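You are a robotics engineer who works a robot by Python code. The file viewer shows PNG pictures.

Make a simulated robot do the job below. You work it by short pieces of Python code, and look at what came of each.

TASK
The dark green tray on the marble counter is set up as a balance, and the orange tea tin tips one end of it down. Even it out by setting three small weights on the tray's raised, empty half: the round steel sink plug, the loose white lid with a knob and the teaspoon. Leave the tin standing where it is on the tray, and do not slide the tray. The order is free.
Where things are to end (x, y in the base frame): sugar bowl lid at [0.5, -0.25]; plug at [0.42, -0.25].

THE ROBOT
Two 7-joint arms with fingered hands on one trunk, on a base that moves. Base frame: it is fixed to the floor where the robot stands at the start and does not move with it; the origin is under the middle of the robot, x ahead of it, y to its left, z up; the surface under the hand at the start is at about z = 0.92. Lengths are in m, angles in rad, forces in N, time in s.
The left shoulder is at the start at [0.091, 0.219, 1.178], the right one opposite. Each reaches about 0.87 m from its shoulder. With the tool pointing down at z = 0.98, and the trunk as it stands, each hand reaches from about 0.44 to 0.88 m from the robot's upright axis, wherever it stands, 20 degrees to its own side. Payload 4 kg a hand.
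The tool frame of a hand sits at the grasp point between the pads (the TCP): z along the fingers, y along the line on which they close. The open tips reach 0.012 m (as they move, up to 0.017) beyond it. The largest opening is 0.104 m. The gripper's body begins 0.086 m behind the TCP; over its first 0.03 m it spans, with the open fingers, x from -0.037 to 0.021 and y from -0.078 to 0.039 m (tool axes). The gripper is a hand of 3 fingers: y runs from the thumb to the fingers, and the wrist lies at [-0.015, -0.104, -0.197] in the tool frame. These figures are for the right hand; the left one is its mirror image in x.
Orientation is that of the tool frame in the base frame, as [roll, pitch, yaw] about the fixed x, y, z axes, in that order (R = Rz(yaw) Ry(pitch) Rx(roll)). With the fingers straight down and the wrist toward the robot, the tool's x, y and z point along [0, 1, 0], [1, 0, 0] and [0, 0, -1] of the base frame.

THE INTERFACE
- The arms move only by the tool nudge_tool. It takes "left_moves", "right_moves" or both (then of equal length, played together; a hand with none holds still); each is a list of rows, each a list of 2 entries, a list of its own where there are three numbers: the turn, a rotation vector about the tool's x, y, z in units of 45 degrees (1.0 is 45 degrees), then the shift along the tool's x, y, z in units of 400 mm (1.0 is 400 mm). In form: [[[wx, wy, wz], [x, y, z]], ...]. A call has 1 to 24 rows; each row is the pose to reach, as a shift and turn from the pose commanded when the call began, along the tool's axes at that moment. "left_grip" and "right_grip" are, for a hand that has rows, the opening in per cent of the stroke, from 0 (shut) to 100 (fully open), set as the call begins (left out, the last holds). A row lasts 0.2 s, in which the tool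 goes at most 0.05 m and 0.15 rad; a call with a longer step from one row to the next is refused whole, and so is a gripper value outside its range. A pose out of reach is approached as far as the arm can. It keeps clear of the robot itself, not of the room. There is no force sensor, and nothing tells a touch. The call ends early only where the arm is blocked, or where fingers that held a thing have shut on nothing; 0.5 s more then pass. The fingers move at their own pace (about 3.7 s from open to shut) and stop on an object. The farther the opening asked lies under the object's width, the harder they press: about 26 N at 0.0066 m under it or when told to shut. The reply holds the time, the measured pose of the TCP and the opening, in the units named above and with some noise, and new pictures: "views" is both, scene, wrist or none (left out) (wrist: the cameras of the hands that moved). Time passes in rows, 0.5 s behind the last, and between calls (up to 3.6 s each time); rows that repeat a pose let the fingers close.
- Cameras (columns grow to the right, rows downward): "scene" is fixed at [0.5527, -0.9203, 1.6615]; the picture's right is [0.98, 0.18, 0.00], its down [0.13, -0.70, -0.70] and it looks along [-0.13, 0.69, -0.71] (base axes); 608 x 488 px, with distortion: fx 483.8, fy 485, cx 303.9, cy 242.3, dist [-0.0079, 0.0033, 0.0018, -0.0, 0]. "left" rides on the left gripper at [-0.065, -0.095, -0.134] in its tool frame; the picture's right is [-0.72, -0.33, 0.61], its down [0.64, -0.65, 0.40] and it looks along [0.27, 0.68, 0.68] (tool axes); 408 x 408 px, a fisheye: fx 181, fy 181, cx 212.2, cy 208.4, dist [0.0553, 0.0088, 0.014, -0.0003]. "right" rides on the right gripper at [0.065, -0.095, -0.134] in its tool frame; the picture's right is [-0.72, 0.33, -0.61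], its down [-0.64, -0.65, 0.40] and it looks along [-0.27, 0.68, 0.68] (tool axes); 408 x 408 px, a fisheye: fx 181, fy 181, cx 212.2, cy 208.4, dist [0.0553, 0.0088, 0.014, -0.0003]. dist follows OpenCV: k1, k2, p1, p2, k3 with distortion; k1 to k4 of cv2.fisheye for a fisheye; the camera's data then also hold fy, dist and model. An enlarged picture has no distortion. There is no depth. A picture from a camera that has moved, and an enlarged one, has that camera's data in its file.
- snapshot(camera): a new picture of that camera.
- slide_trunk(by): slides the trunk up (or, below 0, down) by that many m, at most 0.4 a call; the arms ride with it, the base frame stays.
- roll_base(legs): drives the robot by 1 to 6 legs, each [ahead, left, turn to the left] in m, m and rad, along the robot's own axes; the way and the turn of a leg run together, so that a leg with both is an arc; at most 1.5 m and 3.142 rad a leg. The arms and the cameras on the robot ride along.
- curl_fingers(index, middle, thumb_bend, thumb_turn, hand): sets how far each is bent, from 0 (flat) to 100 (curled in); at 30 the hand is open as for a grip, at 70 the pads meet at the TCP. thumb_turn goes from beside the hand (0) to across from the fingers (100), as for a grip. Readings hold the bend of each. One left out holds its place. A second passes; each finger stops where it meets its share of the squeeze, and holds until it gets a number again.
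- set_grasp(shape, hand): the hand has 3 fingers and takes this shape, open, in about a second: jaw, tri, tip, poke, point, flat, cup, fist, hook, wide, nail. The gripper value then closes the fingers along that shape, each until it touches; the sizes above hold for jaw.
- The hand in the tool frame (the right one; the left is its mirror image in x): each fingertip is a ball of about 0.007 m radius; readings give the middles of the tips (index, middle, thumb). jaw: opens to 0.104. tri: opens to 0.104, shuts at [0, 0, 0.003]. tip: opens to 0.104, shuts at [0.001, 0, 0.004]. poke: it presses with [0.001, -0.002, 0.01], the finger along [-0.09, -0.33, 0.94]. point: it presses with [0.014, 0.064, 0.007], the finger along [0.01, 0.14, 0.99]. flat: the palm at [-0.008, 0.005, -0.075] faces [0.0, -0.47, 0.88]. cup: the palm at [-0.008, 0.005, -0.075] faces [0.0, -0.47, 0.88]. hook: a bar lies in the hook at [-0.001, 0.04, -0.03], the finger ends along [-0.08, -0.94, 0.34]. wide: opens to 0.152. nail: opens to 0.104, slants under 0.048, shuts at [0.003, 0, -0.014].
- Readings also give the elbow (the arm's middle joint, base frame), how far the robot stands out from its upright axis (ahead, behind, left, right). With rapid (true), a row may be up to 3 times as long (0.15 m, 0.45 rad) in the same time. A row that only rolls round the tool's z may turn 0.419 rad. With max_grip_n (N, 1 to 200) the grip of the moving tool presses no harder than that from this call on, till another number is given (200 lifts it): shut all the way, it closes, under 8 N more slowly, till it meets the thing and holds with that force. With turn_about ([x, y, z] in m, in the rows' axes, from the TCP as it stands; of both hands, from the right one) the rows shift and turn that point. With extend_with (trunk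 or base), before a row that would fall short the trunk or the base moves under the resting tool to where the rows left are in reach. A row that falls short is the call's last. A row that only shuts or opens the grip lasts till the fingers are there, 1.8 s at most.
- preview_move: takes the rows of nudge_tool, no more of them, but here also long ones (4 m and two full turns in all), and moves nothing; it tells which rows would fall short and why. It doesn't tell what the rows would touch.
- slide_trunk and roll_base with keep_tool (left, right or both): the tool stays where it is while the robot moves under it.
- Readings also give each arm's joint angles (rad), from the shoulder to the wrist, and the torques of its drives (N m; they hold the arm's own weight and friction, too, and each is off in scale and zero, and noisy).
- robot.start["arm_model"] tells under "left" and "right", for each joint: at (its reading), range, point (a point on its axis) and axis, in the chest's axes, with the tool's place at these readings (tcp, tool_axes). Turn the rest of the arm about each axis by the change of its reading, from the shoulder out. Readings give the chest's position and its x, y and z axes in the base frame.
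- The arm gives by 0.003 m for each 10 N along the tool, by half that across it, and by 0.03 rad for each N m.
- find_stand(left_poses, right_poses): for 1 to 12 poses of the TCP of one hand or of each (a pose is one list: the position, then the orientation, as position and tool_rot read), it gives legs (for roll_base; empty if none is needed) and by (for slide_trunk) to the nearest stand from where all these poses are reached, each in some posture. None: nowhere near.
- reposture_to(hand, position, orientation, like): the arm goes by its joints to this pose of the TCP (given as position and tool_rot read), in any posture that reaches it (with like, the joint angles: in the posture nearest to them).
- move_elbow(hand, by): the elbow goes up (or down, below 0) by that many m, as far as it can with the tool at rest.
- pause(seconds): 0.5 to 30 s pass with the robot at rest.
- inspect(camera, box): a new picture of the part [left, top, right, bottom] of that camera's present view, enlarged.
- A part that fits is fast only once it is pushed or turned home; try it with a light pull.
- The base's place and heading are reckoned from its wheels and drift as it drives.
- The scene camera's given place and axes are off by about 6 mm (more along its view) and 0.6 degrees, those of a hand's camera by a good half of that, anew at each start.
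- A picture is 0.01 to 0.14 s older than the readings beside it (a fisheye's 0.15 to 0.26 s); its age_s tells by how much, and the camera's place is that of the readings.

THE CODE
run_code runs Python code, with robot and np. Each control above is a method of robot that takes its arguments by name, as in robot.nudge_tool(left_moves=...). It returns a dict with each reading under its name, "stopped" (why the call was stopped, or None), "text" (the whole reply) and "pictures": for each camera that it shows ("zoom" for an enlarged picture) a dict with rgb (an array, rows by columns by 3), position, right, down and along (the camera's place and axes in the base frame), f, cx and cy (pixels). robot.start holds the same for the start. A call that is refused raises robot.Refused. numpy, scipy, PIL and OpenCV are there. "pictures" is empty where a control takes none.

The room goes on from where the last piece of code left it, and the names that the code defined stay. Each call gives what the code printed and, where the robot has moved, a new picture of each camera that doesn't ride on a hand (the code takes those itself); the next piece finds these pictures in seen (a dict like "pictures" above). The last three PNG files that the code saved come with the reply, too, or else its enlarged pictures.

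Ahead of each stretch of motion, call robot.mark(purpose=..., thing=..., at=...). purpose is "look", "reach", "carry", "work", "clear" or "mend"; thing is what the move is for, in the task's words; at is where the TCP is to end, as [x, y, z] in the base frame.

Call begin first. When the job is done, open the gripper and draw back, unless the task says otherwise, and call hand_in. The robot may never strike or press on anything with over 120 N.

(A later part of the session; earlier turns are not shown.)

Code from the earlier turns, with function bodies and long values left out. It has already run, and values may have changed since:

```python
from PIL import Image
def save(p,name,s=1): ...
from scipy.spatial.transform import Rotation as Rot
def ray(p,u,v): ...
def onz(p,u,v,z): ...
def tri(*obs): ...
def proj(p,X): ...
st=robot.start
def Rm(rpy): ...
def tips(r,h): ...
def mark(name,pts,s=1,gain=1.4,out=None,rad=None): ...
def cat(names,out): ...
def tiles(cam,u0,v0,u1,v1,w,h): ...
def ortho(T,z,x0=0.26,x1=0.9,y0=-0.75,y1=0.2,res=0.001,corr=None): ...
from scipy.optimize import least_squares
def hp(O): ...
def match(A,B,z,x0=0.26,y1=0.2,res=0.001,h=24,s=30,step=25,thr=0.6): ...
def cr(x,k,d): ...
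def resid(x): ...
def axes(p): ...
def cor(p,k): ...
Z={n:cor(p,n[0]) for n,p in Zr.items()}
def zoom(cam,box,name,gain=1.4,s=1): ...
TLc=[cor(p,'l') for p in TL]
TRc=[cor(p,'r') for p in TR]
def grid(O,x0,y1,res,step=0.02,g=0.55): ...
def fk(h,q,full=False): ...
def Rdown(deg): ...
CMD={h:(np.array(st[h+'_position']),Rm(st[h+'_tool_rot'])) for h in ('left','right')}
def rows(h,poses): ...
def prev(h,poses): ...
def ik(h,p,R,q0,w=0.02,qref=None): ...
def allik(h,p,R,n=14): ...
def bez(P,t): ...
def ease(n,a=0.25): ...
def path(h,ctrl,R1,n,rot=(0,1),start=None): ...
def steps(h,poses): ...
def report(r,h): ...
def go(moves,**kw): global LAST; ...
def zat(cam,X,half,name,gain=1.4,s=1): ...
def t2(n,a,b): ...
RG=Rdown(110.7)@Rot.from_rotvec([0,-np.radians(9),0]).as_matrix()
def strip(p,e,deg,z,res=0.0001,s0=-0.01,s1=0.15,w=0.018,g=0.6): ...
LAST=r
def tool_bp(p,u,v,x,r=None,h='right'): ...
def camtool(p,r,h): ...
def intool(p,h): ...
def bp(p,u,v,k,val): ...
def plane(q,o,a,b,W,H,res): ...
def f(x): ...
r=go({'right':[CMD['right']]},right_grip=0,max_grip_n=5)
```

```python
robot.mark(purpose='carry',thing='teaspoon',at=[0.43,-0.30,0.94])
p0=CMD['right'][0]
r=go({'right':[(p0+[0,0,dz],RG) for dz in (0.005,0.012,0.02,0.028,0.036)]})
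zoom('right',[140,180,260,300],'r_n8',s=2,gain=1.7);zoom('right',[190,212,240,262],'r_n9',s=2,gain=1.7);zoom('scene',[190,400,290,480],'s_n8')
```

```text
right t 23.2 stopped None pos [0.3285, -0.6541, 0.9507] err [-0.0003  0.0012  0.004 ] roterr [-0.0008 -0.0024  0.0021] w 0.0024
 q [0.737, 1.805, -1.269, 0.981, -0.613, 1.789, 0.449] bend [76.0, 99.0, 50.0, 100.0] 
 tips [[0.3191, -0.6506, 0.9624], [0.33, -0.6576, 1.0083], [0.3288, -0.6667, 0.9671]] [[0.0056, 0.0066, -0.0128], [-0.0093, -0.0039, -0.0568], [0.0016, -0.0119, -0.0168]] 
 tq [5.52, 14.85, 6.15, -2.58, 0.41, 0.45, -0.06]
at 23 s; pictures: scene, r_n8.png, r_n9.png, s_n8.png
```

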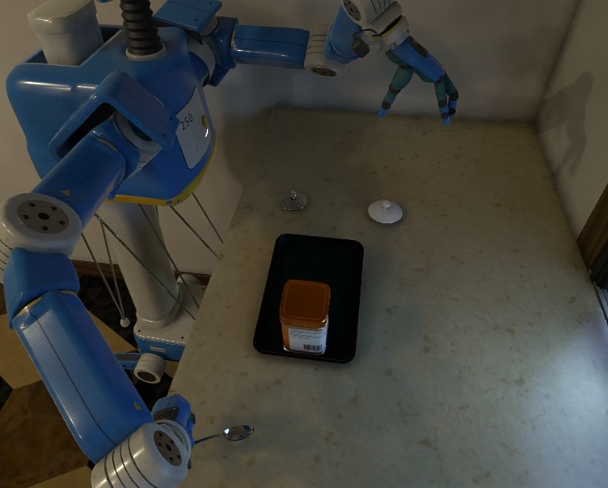

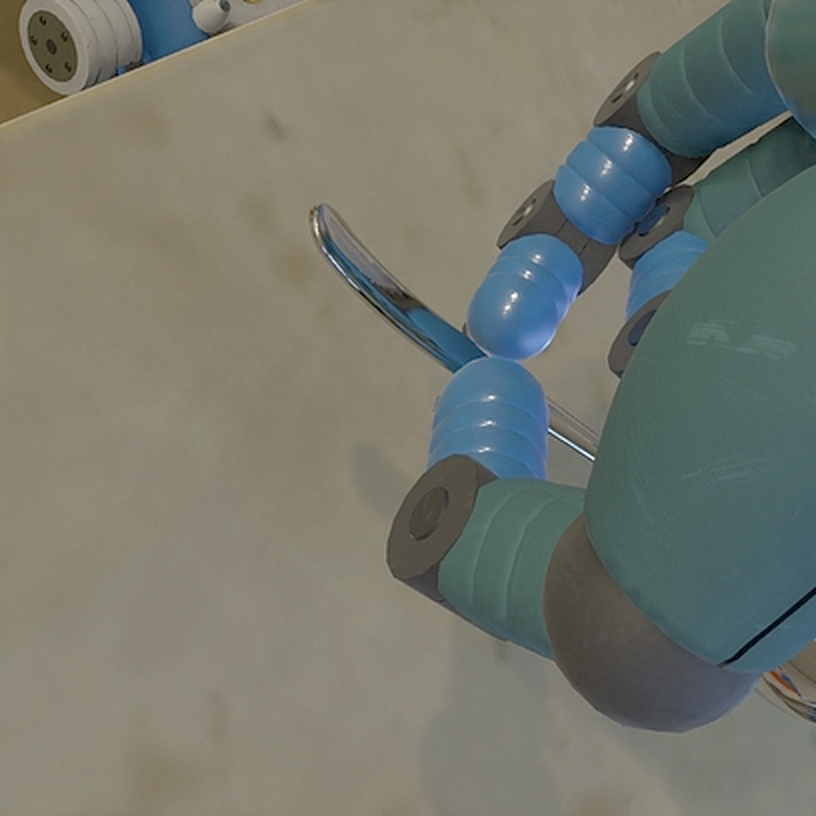

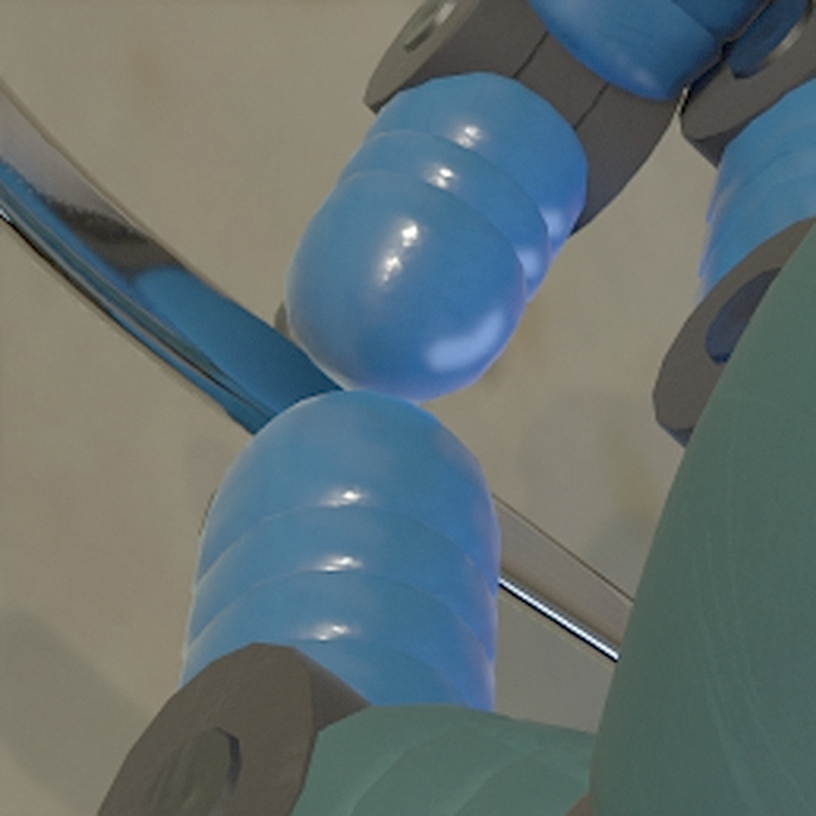

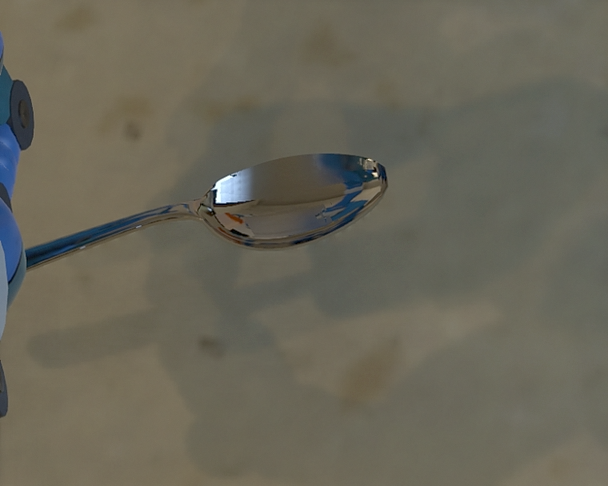

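```python
zoom('scene',[262,222,372,310],'s_tray2',2.4,s=2)
a=Z['s_tray2']
o1=grid(ortho([a],0.951,0.35,0.56,-0.30,-0.17,0.0004),0.35,-0.17,0.0004,step=0.01,g=0.4)
o2=grid(ortho(TLc,0.951,0.35,0.56,-0.30,-0.17,0.0004),0.35,-0.17,0.0004,step=0.01,g=0.4)
o3=grid(ortho(TRc,0.951,0.35,0.56,-0.30,-0.17,0.0004),0.35,-0.17,0.0004,step=0.01,g=0.4)
Image.fromarray(np.hstack([o1,o2,o3])).save('o.png')
RP=Rdown(83)@Rot.from_rotvec([0,-np.radians(9),0]).as_matrix()
P6=path('right',[[0.33,-0.64,1.10],[0.39,-0.46,1.13],[0.431,-0.265,1.14],[0.432,-0.298,0.962]],RP,24,rot=(0.05,0.75))
def boxd(X): return np.linalg.norm(np.maximum(0,np.maximum(np.array([0.42,-0.472,0.92])-X,X-np.array([0.502,-0.38,1.043]))))
HP=np.array([[0.04,0,-0.01],[0,0,-0.005],[-0.04,0,-0.005],[-0.075,0.014,0.005],[-0.075,-0.016,0.005],[-0.095,0,0.003],[0,-0.052,-0.02],[0,-0.06,-0.06],[-0.012,-0.078,-0.116],[-0.012,-0.094,-0.123],[-0.045,-0.075,-0.14],[0.065,-0.095,-0.12],[0,0.04,-0.015]])
print(steps('right',P6))
for p,R in P6: print(p,round(min(boxd(p+R@h) for h in HP),3))
r=robot.preview_move(right_moves=rows('right',P6));print(r['text'])
```

```text
(np.float64(0.02873261521238505), 0.03650070386696617)
[ 0.3289 -0.6548  0.9514] 0.146
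[ 0.3291 -0.6533  0.9607] 0.144
[ 0.3298 -0.6501  0.9746] 0.141
[ 0.3314 -0.6438  0.9925] 0.136
[ 0.3345 -0.6328  1.0134] 0.126
[ 0.3393 -0.6158  1.0352] 0.111
[ 0.3454 -0.595   1.054 ] 0.094
[ 0.3521 -0.5717  1.0694] 0.079
[ 0.3593 -0.5467  1.0816] 0.067
[ 0.3667 -0.5206  1.091 ] 0.06
[ 0.3742 -0.4937  1.0979] 0.062
[ 0.3818 -0.4664  1.1022] 0.066
[ 0.3894 -0.4387  1.1041] 0.068
[ 0.397  -0.411   1.1031] 0.067
[ 0.4044 -0.3836  1.0988] 0.063
[ 0.4116 -0.3571  1.0905] 0.054
[ 0.4184 -0.3328  1.0769] 0.046
[ 0.4241 -0.3129  1.0571] 0.038
[ 0.4282 -0.3002  1.0325] 0.03
[ 0.4304 -0.2954  1.0093] 0.033
[ 0.4314 -0.2948  0.9902] 0.028
[ 0.4318 -0.2959  0.976 ] 0.026
[ 0.432  -0.2972  0.9666] 0.025
[ 0.432 -0.298  0.962] 0.024
every row is in reach
right fingertips at the last pose, as now bent (base frame): [[0.426, -0.29, 0.976], [0.431, -0.3, 1.021], [0.426, -0.308, 0.979]]
at 23 s; pictures: scene, s_tray2.png, o.png
```

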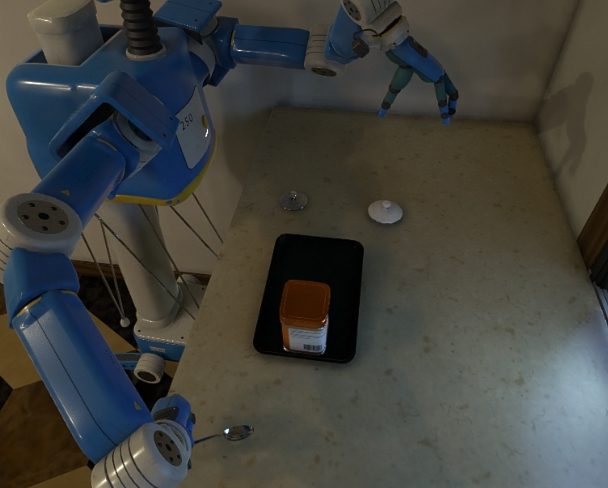

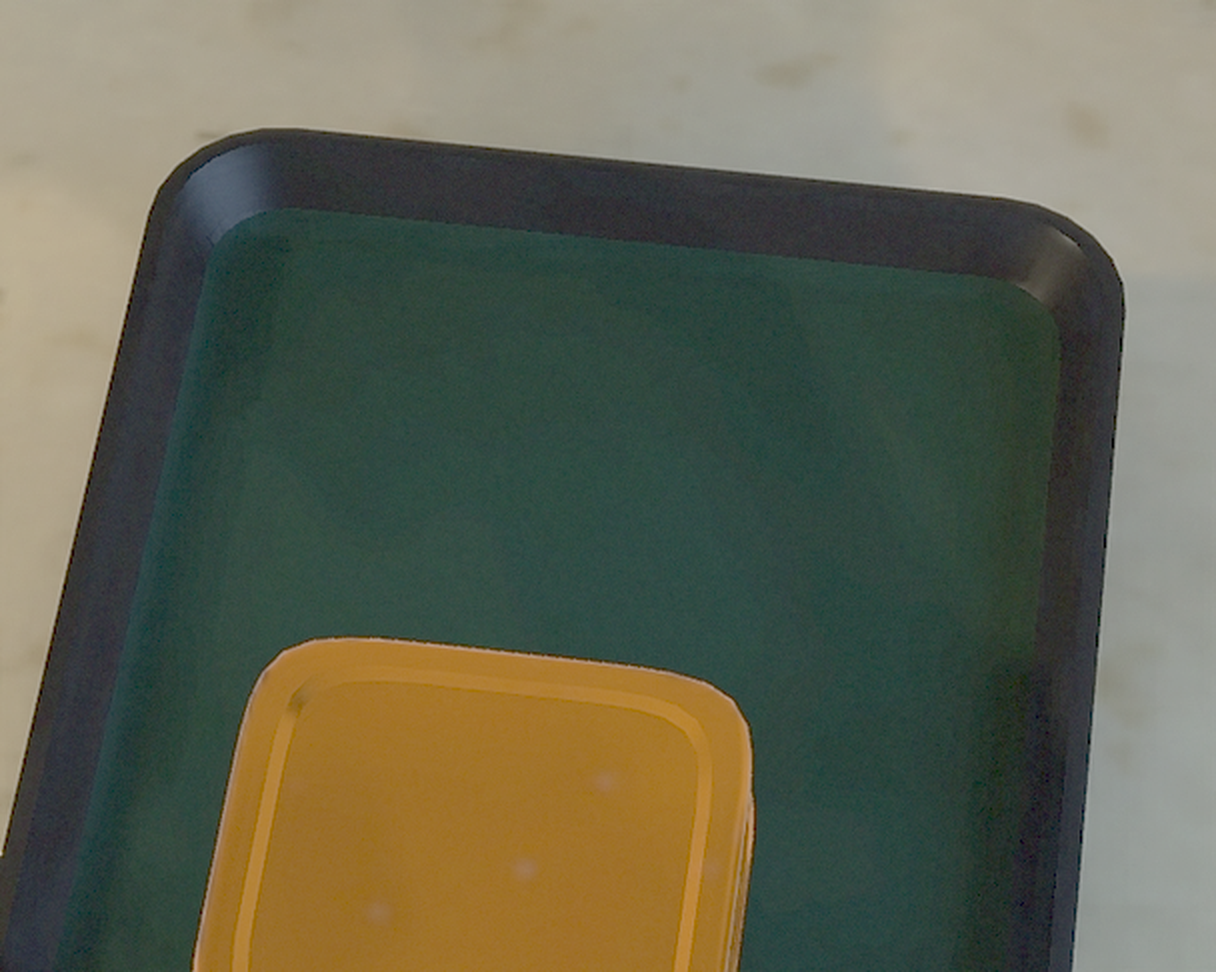

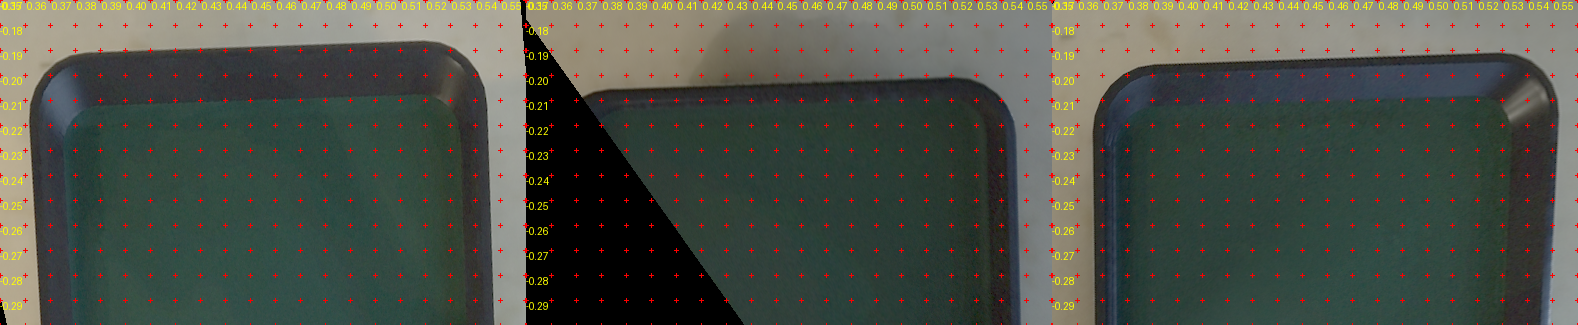

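```python
robot.mark(purpose='carry',thing='teaspoon',at=[0.432,-0.298,0.938])
P6=path('right',[[0.33,-0.64,1.10],[0.39,-0.46,1.13],[0.431,-0.265,1.14],[0.432,-0.298,0.952]],RP,24,rot=(0.05,0.75))
r=go({'right':P6},views='wrist');save(r['pictures']['right'],'r.png',2)
zoom('right',[140,180,260,300],'r_p1',s=2,gain=1.9);zoom('scene',[262,222,372,310],'s_p1',2)
```

```text
right t 28.5 stopped None pos [0.432, -0.2972, 0.9543] err [0.     0.0008 0.0023] roterr [-0.0045  0.0006 -0.0011] w 0.0024
 q [0.782, 1.831, -0.956, 2.143, -0.876, 0.815, 1.904] bend [76.0, 100.0, 50.0, 100.0] 
 tips [[0.4257, -0.2908, 0.9682], [0.4322, -0.3005, 1.0117], [0.4252, -0.3084, 0.9692]] [[0.0048, 0.0055, -0.0149], [-0.0096, -0.0035, -0.0566], [0.003, -0.012, -0.0155]] 
 tq [6.16, 9.11, 7.55, -0.6, 0.33, -0.3, -0.05]
at 29 s; pictures: scene, r.png, r_p1.png, s_p1.png
```

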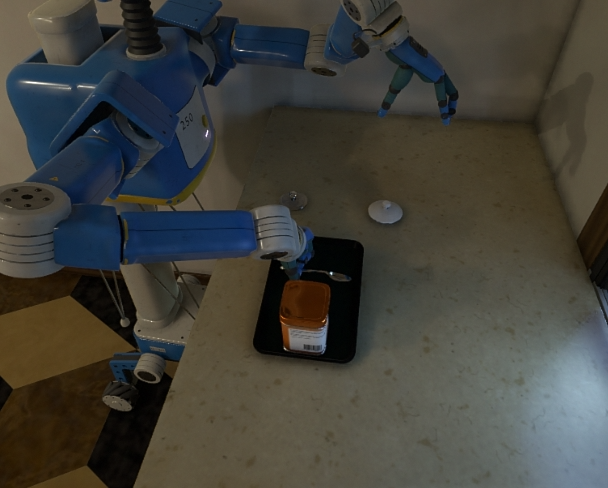

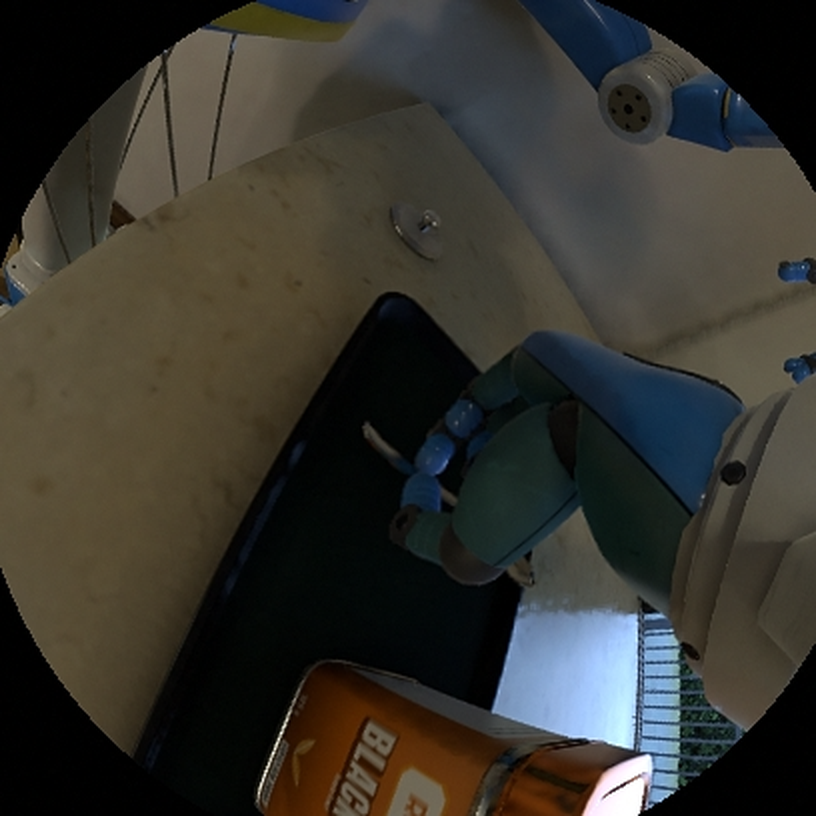

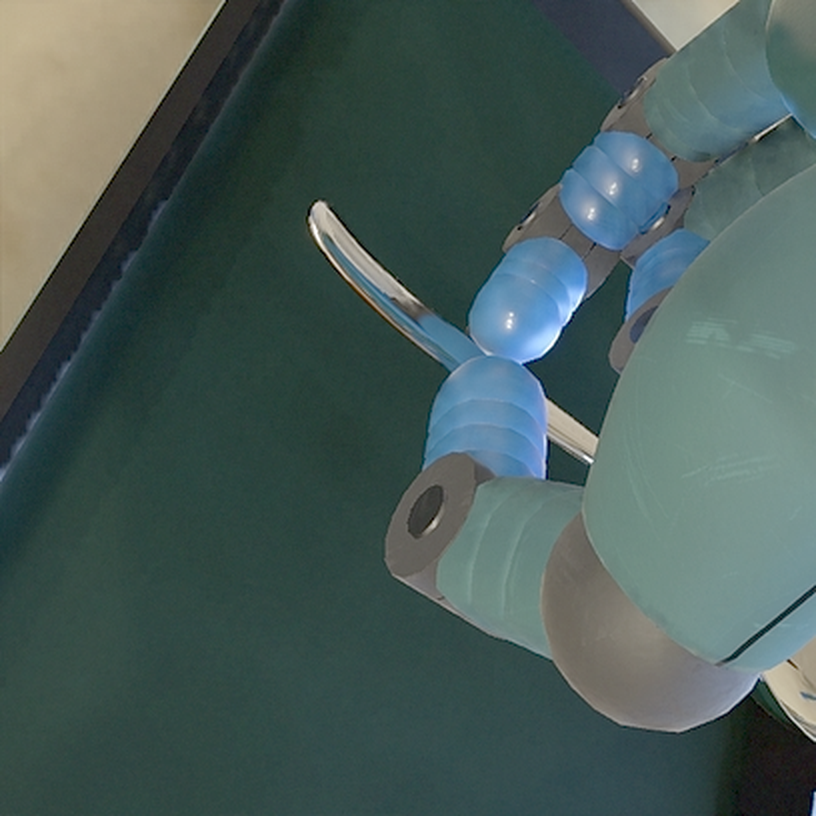

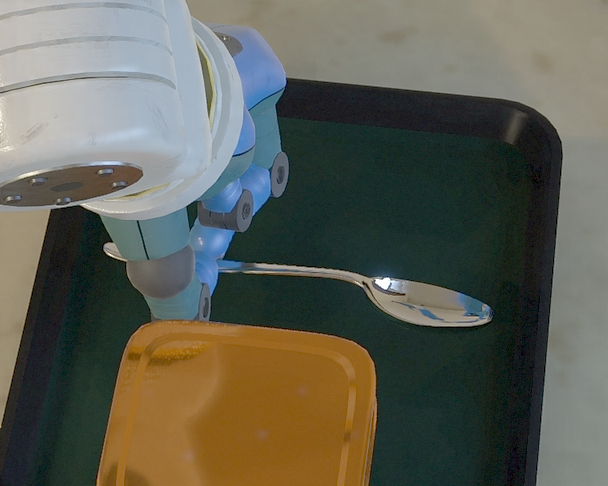

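```python
Rp=cor(r['pictures']['right'],'r')
print('end',tri((Z['s_p1'],104,247),(Z['r_p1'],316/2,203/2)),'tip',tri((Z['s_p1'],492,315),(Rp,532/2,583/2)))
print(onz(Z['s_p1'],104,247,0.9625),onz(Z['s_p1'],492,315,0.970))
print('tin top edge',[onz(Z['s_p1'],u,v,1.042) for u,v in [(135,330),(160,321),(330,335)]])
Lp=cor(robot.snapshot(camera='left')['pictures']['left'],'l');save(Lp,'l.png',2)
print(proj(Lp,[0.52,-0.31,0.97]),proj(Lp,[0.43,-0.39,1.04]))
```

```text
end (array([ 0.3898, -0.2951,  0.9612]), array([0.0002, 0.0002])) tip (array([ 0.5278, -0.3131,  0.9699]), array([0.0021, 0.0021]))
[ 0.3901 -0.2965  0.9625] [ 0.528  -0.3105  0.97  ]
tin top edge [array([ 0.4242, -0.3981,  1.042 ]), array([ 0.431 , -0.3933,  1.042 ]), array([ 0.4826, -0.3898,  1.042 ])]
[407.4105 233.1295] [512.3978 224.4711]
at 29 s; pictures: l.png
```

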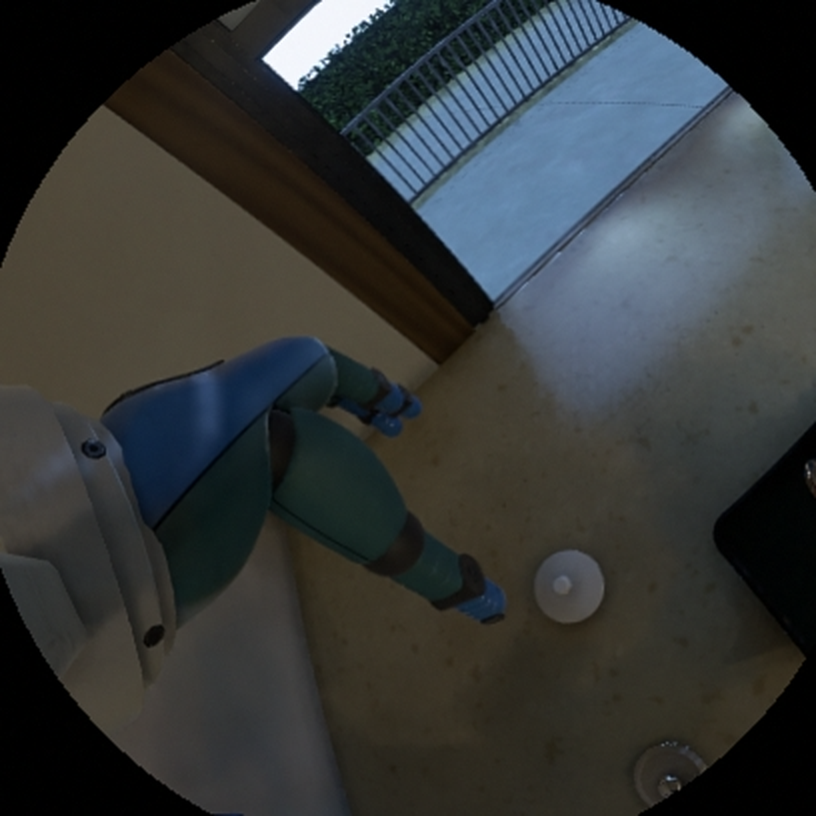

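```python
r=go({'right':path('right',[CMD['right'][0]+[-0.002,0,-0.0168]],RP,6)})
zoom('right',[140,180,260,300],'r_p2',s=2,gain=1.9);zoom('scene',[262,222,372,310],'s_p2',2)
```

```text
right t 30.2 stopped None pos [0.43, -0.2955, 0.937] err [0.     0.0025 0.0018] roterr [-0.0027 -0.0006 -0.0018] w 0.0024
 q [0.756, 1.815, -0.974, 2.147, -0.902, 0.78, 1.894] bend [76.0, 100.0, 50.0, 100.0] 
 tips [[0.4237, -0.2891, 0.9509], [0.4302, -0.2989, 0.9944], [0.4233, -0.3075, 0.9525]] [[0.0048, 0.0055, -0.0149], [-0.0096, -0.0035, -0.0566], [0.0027, -0.0128, -0.0161]] 
 tq [6.04, 9.69, 7.29, 0.06, 0.49, -0.09, -0.05]
at 30 s; pictures: scene, r_p2.png, s_p2.png
```

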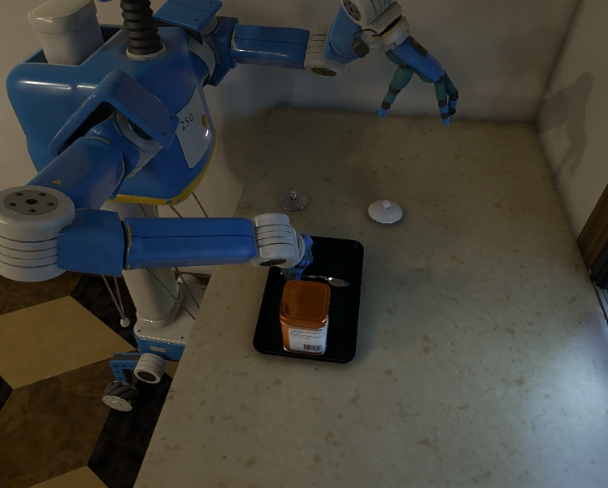

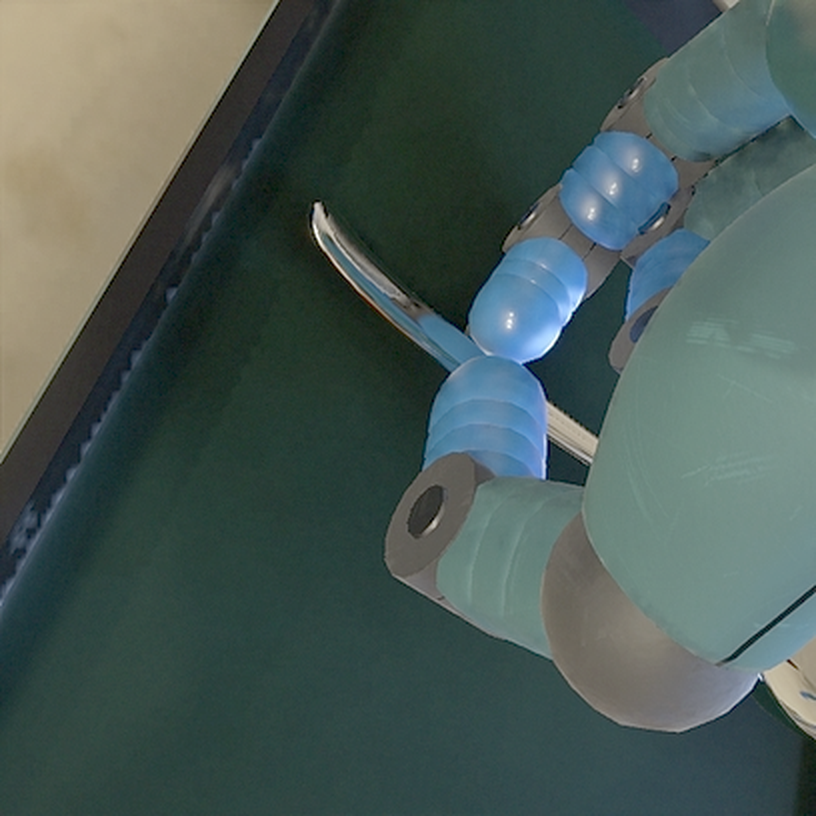

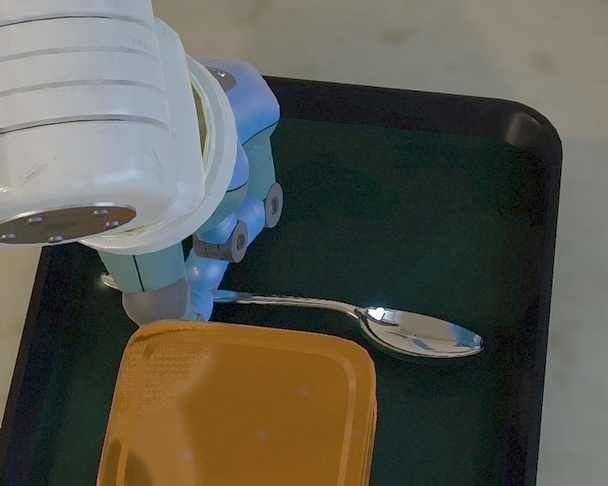

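```python
robot.mark(purpose='clear',thing='teaspoon',at=[0.36,-0.53,1.12])
r=go({'right':[CMD['right']]},right_grip=19)
zoom('right',[140,180,260,300],'r_p3',s=2,gain=1.9);zoom('scene',[262,222,372,310],'s_p3',2)
```

```text
right t 31.6 stopped None pos [0.4297, -0.2956, 0.9375] err [-0.0003  0.0024  0.0023] roterr [-0.0027 -0.0006 -0.0018] w 0.0231
 q [0.756, 1.815, -0.972, 2.147, -0.899, 0.782, 1.892] bend [71.0, 93.0, 50.0, 100.0] 
 tips [[0.429, -0.2743, 0.9506], [0.4304, -0.2997, 0.9852], [0.4237, -0.3128, 0.9521]] [[0.0012, 0.021, -0.0135], [-0.0087, -0.0041, -0.0469], [0.0015, -0.0178, -0.015]] 
 tq [5.76, 9.3, 7.26, -0.46, 0.39, -0.22, -0.12]
at 32 s; pictures: scene, r_p3.png, s_p3.png
```

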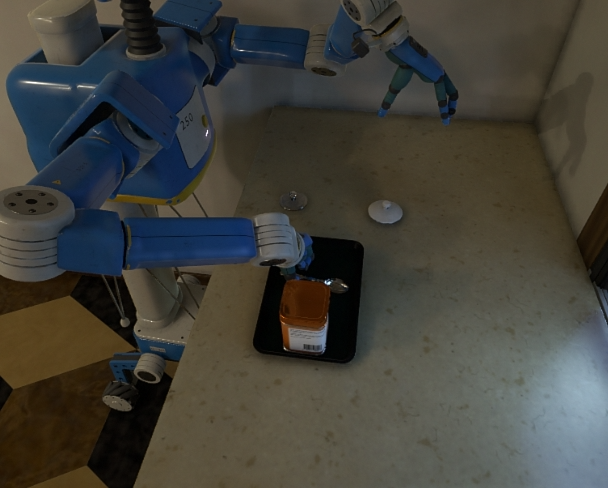

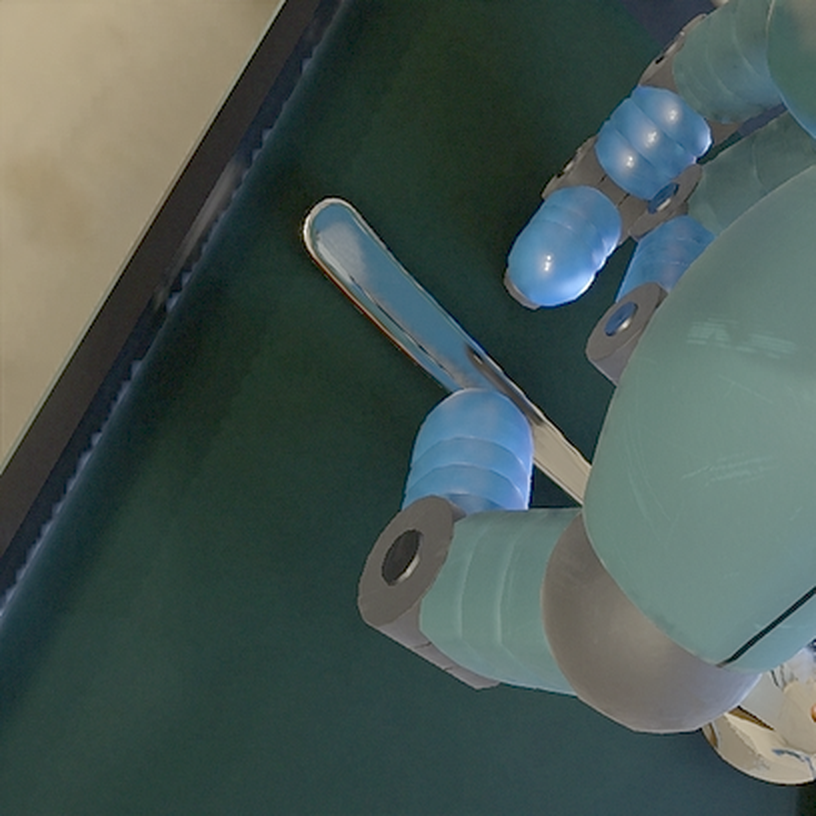

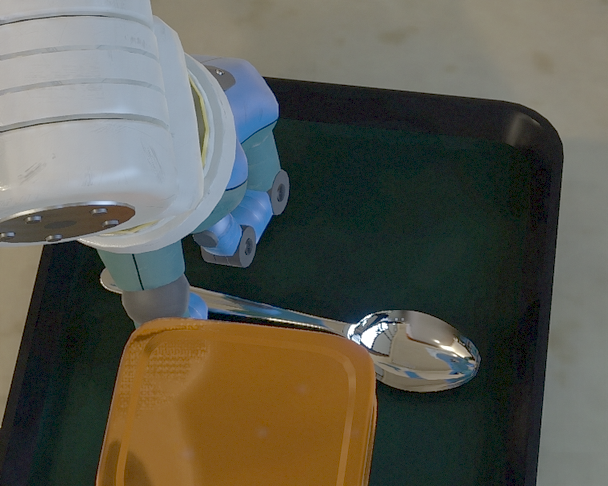

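```python
p0=CMD['right'][0]
P7=path('right',[p0+[0,0,0.09],[0.41,-0.285,1.11],[0.34,-0.37,1.11],[0.35,-0.50,1.10]],Rdown(40),18,rot=(0.3,1))
print(steps('right',P7),[round(min(boxd(p+R@h) for h in HP),3) for p,R in P7])
r=robot.preview_move(right_moves=rows('right',P7));print(r['text'])
```

```text
(np.float64(0.02431094344519933), 0.07710924264378406) [np.float64(0.015), np.float64(0.025), np.float64(0.025), np.float64(0.026), np.float64(0.031), np.float64(0.031), np.float64(0.045), np.float64(0.043), np.float64(0.047), np.float64(0.055), np.float64(0.059), np.float64(0.06), np.float64(0.06), np.float64(0.06), np.float64(0.069), np.float64(0.081), np.float64(0.083), np.float64(0.082)]
every row is in reach
right fingertips at the last pose, as now bent (base frame): [[0.364, -0.484, 1.116], [0.352, -0.507, 1.149], [0.334, -0.508, 1.117]]
at 32 s; pictures: scene
```

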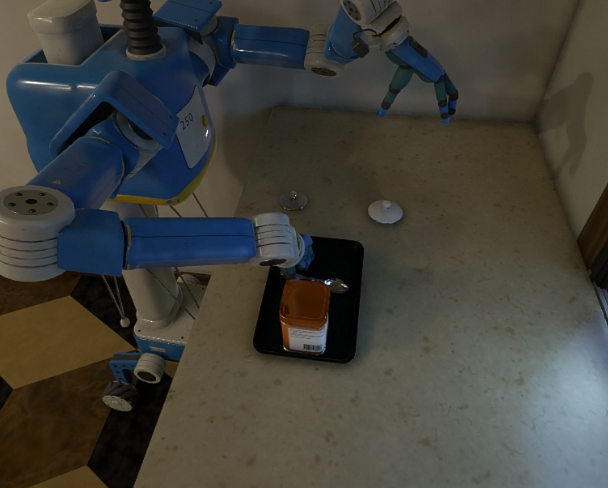

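```python
robot.mark(purpose='clear',thing='teaspoon',at=[0.35,-0.50,1.10])
r=go({'right':P7},views='wrist');save(r['pictures']['right'],'r.png',2)
zoom('scene',[262,222,372,310],'s_p4',2);zoom('scene',[353,185,417,236],'s_lid2')
```

```text
right t 35.7 stopped None pos [0.3493, -0.4977, 1.1018] err [-0.0007  0.0023  0.0018] roterr [-0.001   0.0012 -0.0039] w 0.0202
 q [0.923, 2.435, -1.161, 1.897, -0.41, 1.066, 1.976] bend [72.0, 93.0, 50.0, 100.0] 
 tips [[0.3608, -0.4858, 1.1152], [0.3518, -0.507, 1.1487], [0.3356, -0.5061, 1.117]] [[0.0018, 0.0164, -0.0134], [-0.0087, -0.0041, -0.0469], [0.0023, -0.0159, -0.0152]] 
 tq [0.25, 8.43, 7.23, -3.04, 0.53, -0.2, -0.07]
at 36 s; pictures: scene, r.png, s_p4.png, s_lid2.png
```

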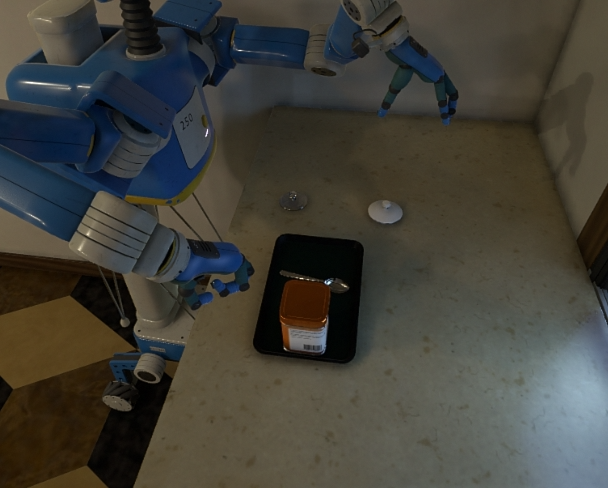

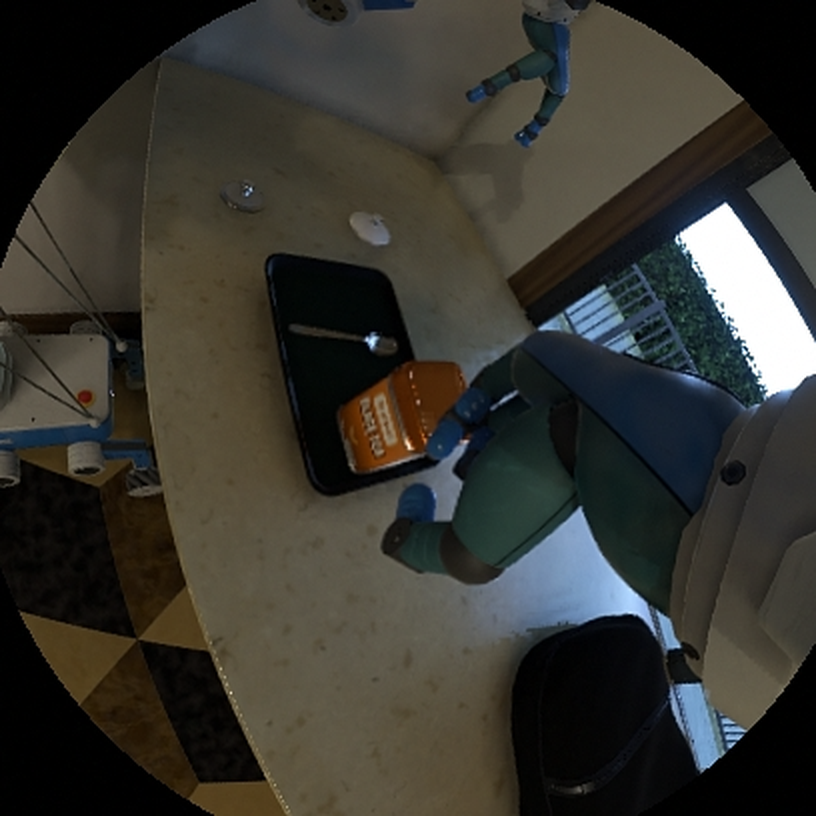

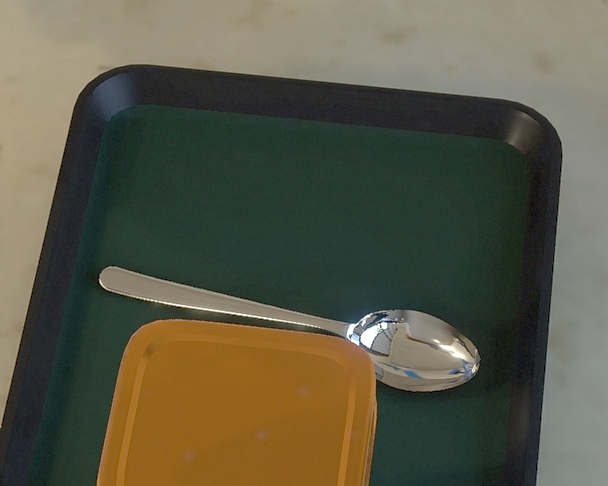

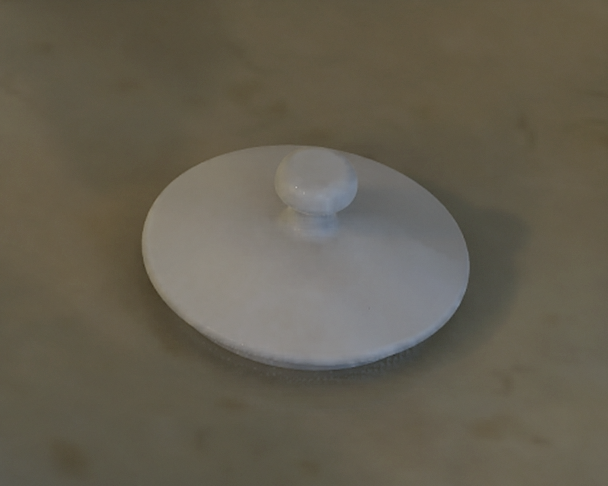

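```python
print('spoon',onz(Z['s_p4'],99,276,0.9445),onz(Z['s_p4'],413,350,0.948),onz(Z['s_p4'],480,362,0.95))
for yaw in (-20,-35,-50,-65):
    q=np.array(st['left_joint angles']);print(yaw)
    for p in ([0.5815,-0.0587,0.953],[0.496,-0.25,0.98],[0.366,-0.052,0.944],[0.418,-0.25,0.96]):
        q,e,m=ik('left',np.array(p),Rdown(yaw),q);print('  ',q.round(2),round(e,3),round(m,2),fk('left',q,True)[2][3].round(2))
```

```text
spoon [ 0.3873 -0.2945  0.9445] [ 0.5022 -0.312   0.948 ] [ 0.5257 -0.315   0.95  ]
-20
   [ 1.3   0.56 -1.11  1.73  0.86 -1.35  1.06] 0.0 0.66 [0.4  0.3  1.12]
   [ 1.88  0.14 -1.52  1.43  1.19 -1.18  1.48] 0.0 0.54 [0.39 0.11 1.25]
   [ 1.84  0.62 -1.66  2.4   0.93 -1.32  1.99] 0.0 0.12 [0.39 0.26 1.28]
   [ 1.95  0.11 -1.56  1.64  1.17 -1.22  1.74] 0.0 0.51 [0.38 0.1  1.27]
-35
   [ 1.14  0.52 -0.91  1.71  0.87 -1.33  0.65] 0.0 0.67 [0.38 0.3  1.07]
   [ 1.78  0.2  -1.45  1.47  1.16 -1.08  1.19] 0.0 0.6 [0.4  0.14 1.23]
   [ 1.65  0.72 -1.54  2.42  0.86 -1.25  1.62] 0.0 0.1 [0.39 0.31 1.23]
   [ 1.84  0.18 -1.5   1.69  1.09 -1.13  1.47] 0.0 0.58 [0.39 0.13 1.24]
-50
   [ 1.16  0.56 -0.93  1.66  1.08 -1.2   0.34] 0.0 0.81 [0.39 0.31 1.08]
   [ 1.69  0.23 -1.37  1.47  1.21 -0.99  0.84] 0.0 0.64 [0.41 0.16 1.21]
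   [ 1.25  0.73 -1.21  2.4   0.88 -1.31  1.06] 0.0 0.12 [0.38 0.35 1.12]
   [ 1.72  0.23 -1.43  1.7   1.08 -1.04  1.14] 0.0 0.63 [0.4  0.15 1.21]
-65
   [ 1.18  0.57 -0.93  1.57  1.3  -1.15 -0.02] 0.0 0.86 [0.39 0.31 1.09]
   [ 1.63  0.24 -1.31  1.41  1.36 -0.93  0.44] 0.0 0.65 [0.41 0.17 1.19]
   [ 1.11  0.74 -1.08  2.35  1.01 -1.24  0.65] 0.0 0.17 [0.37 0.36 1.09]
   [ 1.63  0.26 -1.37  1.67  1.18 -0.95  0.75] 0.0 0.66 [0.41 0.17 1.19]
at 36 s; pictures: none, as the robot has not moved
```

```python
RL=Rdown(-35);K=np.array([0.5816,-0.0587,0.9511])
GL=K-RL@np.array([0.002,-0.001,0.0022]);print(GL)
P8=path('left',[[GL[0],GL[1],1.08],[GL[0],GL[1],0.985]],RL,13,rot=(0,0.85))
pv=robot.preview_move(left_moves=rows('left',P8));print(steps('left',P8),pv['text'])
if 'every row is in reach' in pv['text']:
    robot.mark(purpose='reach',thing='white lid with a knob',at=GL.tolist())
    r=go({'left':P8},left_grip=38)
    zat('left',K,55,'l_k1',s=2);zat('scene',K+[0,0,0.01],36,'s_k1');mark('s_k1',tips(r,'left'),rad=0.007)
    print(r['chest position'],r['right_position'])
```

```text
[ 0.5813 -0.0609  0.9533]
(np.float64(0.021149593565507583), 0.06991371528733736) every row is in reach
left fingertips at the last pose, as now bent (base frame): [[0.624, -0.098, 0.983], [0.634, -0.085, 0.982], [0.531, -0.026, 0.984]]
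left t 39.5 stopped None pos [0.5803, -0.0592, 0.9859] err [-0.001   0.0017  0.0009] roterr [-0.0023 -0.0016  0.0031] w 0.0386
 q [1.115, 0.466, -0.771, 1.728, 0.852, -1.464, 0.592] bend [55.0, 55.0, 56.0, 100.0] 
 tips [[0.5991, -0.0801, 0.9821], [0.6094, -0.0662, 0.9817], [0.5573, -0.0429, 0.983]] [[-0.0064, 0.0274, 0.0039], [0.0109, 0.0279, 0.0043], [0.0003, -0.0282, 0.0028]] 
 tq [15.63, 4.61, 7.44, 2.15, -0.05, 0.44, -0.15]
[0.0017, -0.0015, 1.1544] [0.3492, -0.4977, 1.102]
at 40 s; pictures: scene, l_k1.png, s_k1.png
```

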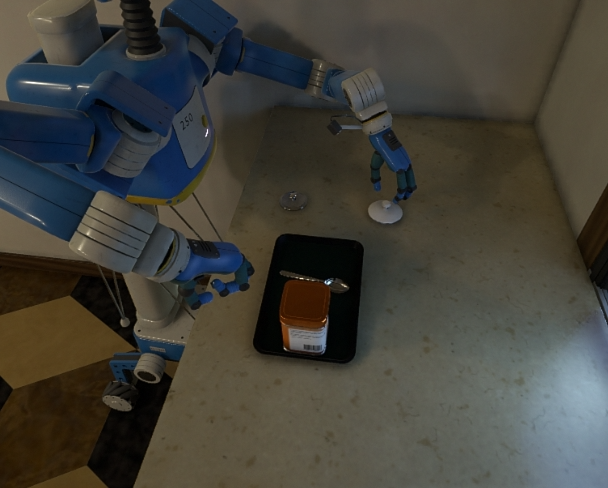

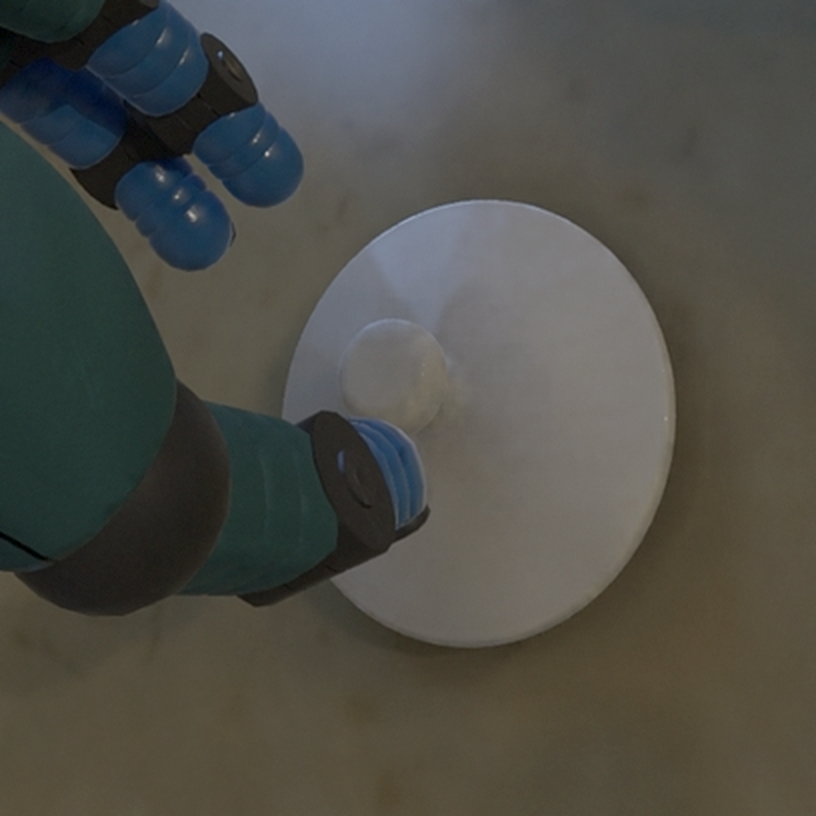

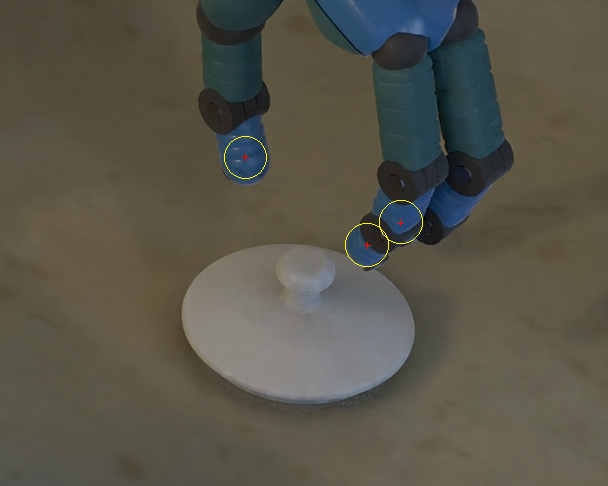

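```python
print(tri((Z['s_k1'],306,271),(Z['l_k1'],395/2,376/2)))
print('index',tri((Z['s_k1'],367,247),(Z['l_k1'],263/2,166/2)),'thumb',tri((Z['s_k1'],246,159),(Z['l_k1'],377/2,476/2)),tips(LAST,'left'))
P=np.array([onz(Z['l_k1'],u/2,v/2,0.928) for u,v in [(490,200),(676,410),(465,646),(283,410),(620,255),(340,267),(610,581),(350,598)]])
s=least_squares(lambda x:np.hypot(P[:,0]-x[0],P[:,1]-x[1])-x[2],[.58,-.06,.04]);print(s.x)
```

```text
(array([ 0.5817, -0.0574,  0.9491]), array([0.0006, 0.0006]))
index (array([ 0.599 , -0.0797,  0.9805]), array([0.0004, 0.0004])) thumb (array([ 0.5566, -0.0445,  0.9825]), array([0.0014, 0.0014])) [[ 0.5991 -0.0801  0.9821]
 [ 0.6094 -0.0662  0.9817]
 [ 0.5573 -0.0429  0.983 ]]
[ 0.5811 -0.0576  0.0392]
at 40 s; pictures: none, as the robot has not moved
```

```python
r=go({'left':path('left',[CMD['left'][0]+[0.001,-0.0003,-0.0335]],RL,5)})
zat('left',K,45,'l_k2',s=2);zat('scene',K+[0,0,0.01],36,'s_k2')
```

```text
left t 40.9 stopped None pos [0.5816, -0.0595, 0.9518] err [-0.0007  0.0017  0.0003] roterr [-0.0023 -0.0016  0.0031] w 0.0386
 q [1.061, 0.457, -0.808, 1.717, 0.803, -1.408, 0.585] bend [55.0, 55.0, 56.0, 100.0] 
 tips [[0.6004, -0.0804, 0.948], [0.6107, -0.0665, 0.9476], [0.5586, -0.0432, 0.9489]] [[-0.0064, 0.0274, 0.0039], [0.0109, 0.0279, 0.0043], [0.0003, -0.0282, 0.0028]] 
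 tq [14.96, 3.93, 6.74, 2.23, -0.19, 0.58, -0.15]
at 41 s; pictures: scene, l_k2.png, s_k2.png
```

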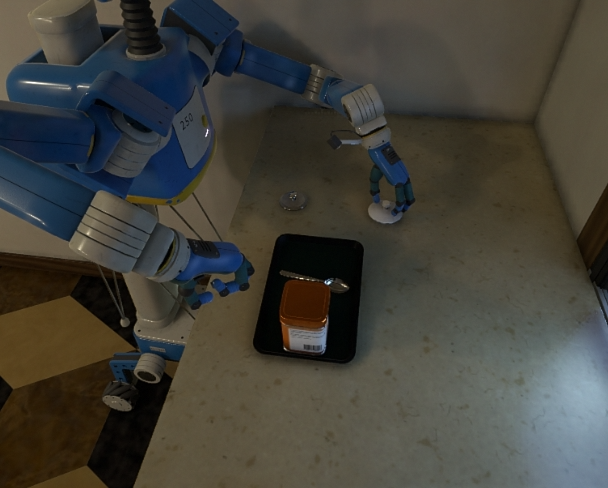

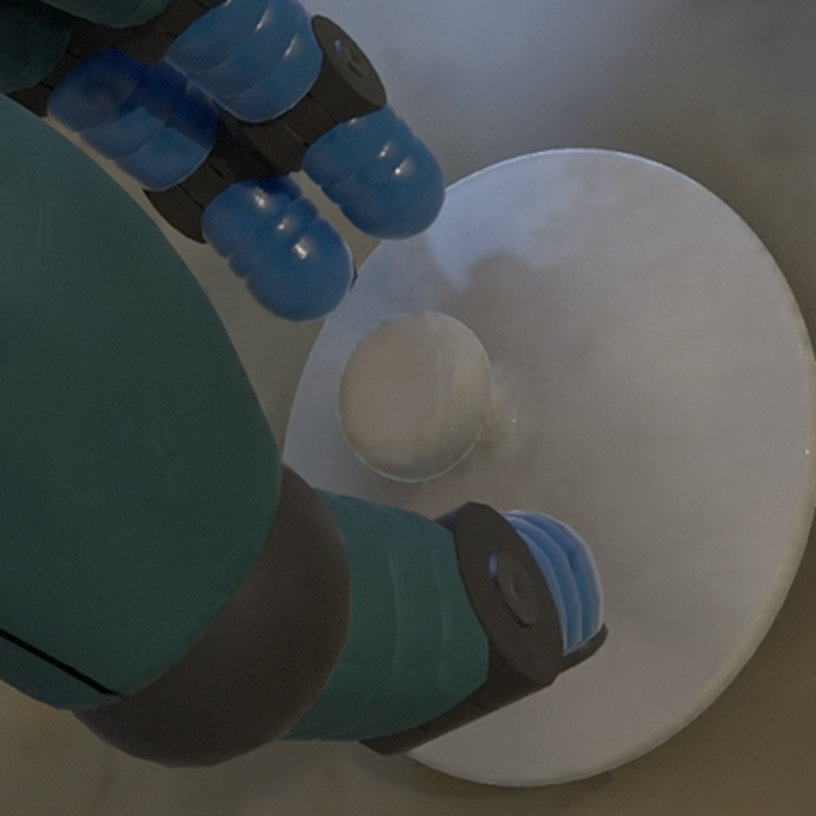

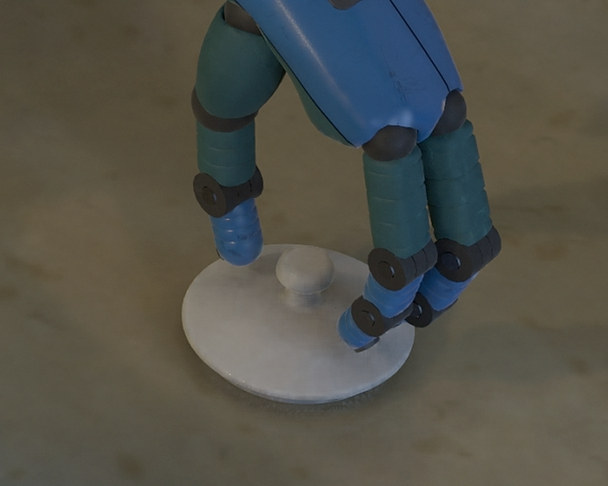

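```python
k=tri((Z['s_k2'],306,271),(Z['l_k2'],415/2,396/2));i=tri((Z['s_k2'],358,328),(Z['l_k2'],395/2,190/2));t=tri((Z['s_k2'],239,242),(Z['l_k2'],540/2,583/2))
print(k,i,t);print('knob in tool via index',RL.T@(k[0]-i[0])+LAST['left_fingertips'][0],'via thumb',RL.T@(k[0]-t[0])+LAST['left_fingertips'][2], RL.T@(k[0]-LAST['left_position']))
```

```text
(array([ 0.5819, -0.0576,  0.9495]), array([0.0004, 0.0004])) (array([ 0.6006, -0.0801,  0.9466]), array([0.0003, 0.0003])) (array([ 0.5584, -0.0454,  0.9482]), array([0.0009, 0.0009]))
knob in tool via index [ 0.0013 -0.0008  0.001 ] via thumb [ 0.0038 -0.0019  0.0016] [ 0.0017 -0.0008  0.0023]
at 41 s; pictures: none, as the robot has not moved
```

```python
r=go({'left':[CMD['left']]},left_grip=0,max_grip_n=8)
zat('left',K,55,'l_k3',s=2);zat('scene',K+[0,0,0.01],36,'s_k3')
```

```text
left t 42.9 stopped None pos [0.5815, -0.0597, 0.952] err [-0.0008  0.0015  0.0005] roterr [-0.0023 -0.0016  0.0031] w 0.0126
 q [1.061, 0.457, -0.808, 1.717, 0.803, -1.408, 0.585] bend [65.0, 65.0, 66.0, 100.0] 
 tips [[0.5898, -0.0729, 0.9493], [0.5993, -0.0586, 0.9474], [0.5702, -0.0525, 0.9486]] [[-0.0061, 0.0143, 0.0027], [0.0111, 0.014, 0.0046], [-0.0005, -0.0134, 0.0034]] 
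 tq [15.63, 3.73, 7.07, 2.28, -0.12, 0.53, -0.18]
at 43 s; pictures: scene, l_k3.png, s_k3.png
```

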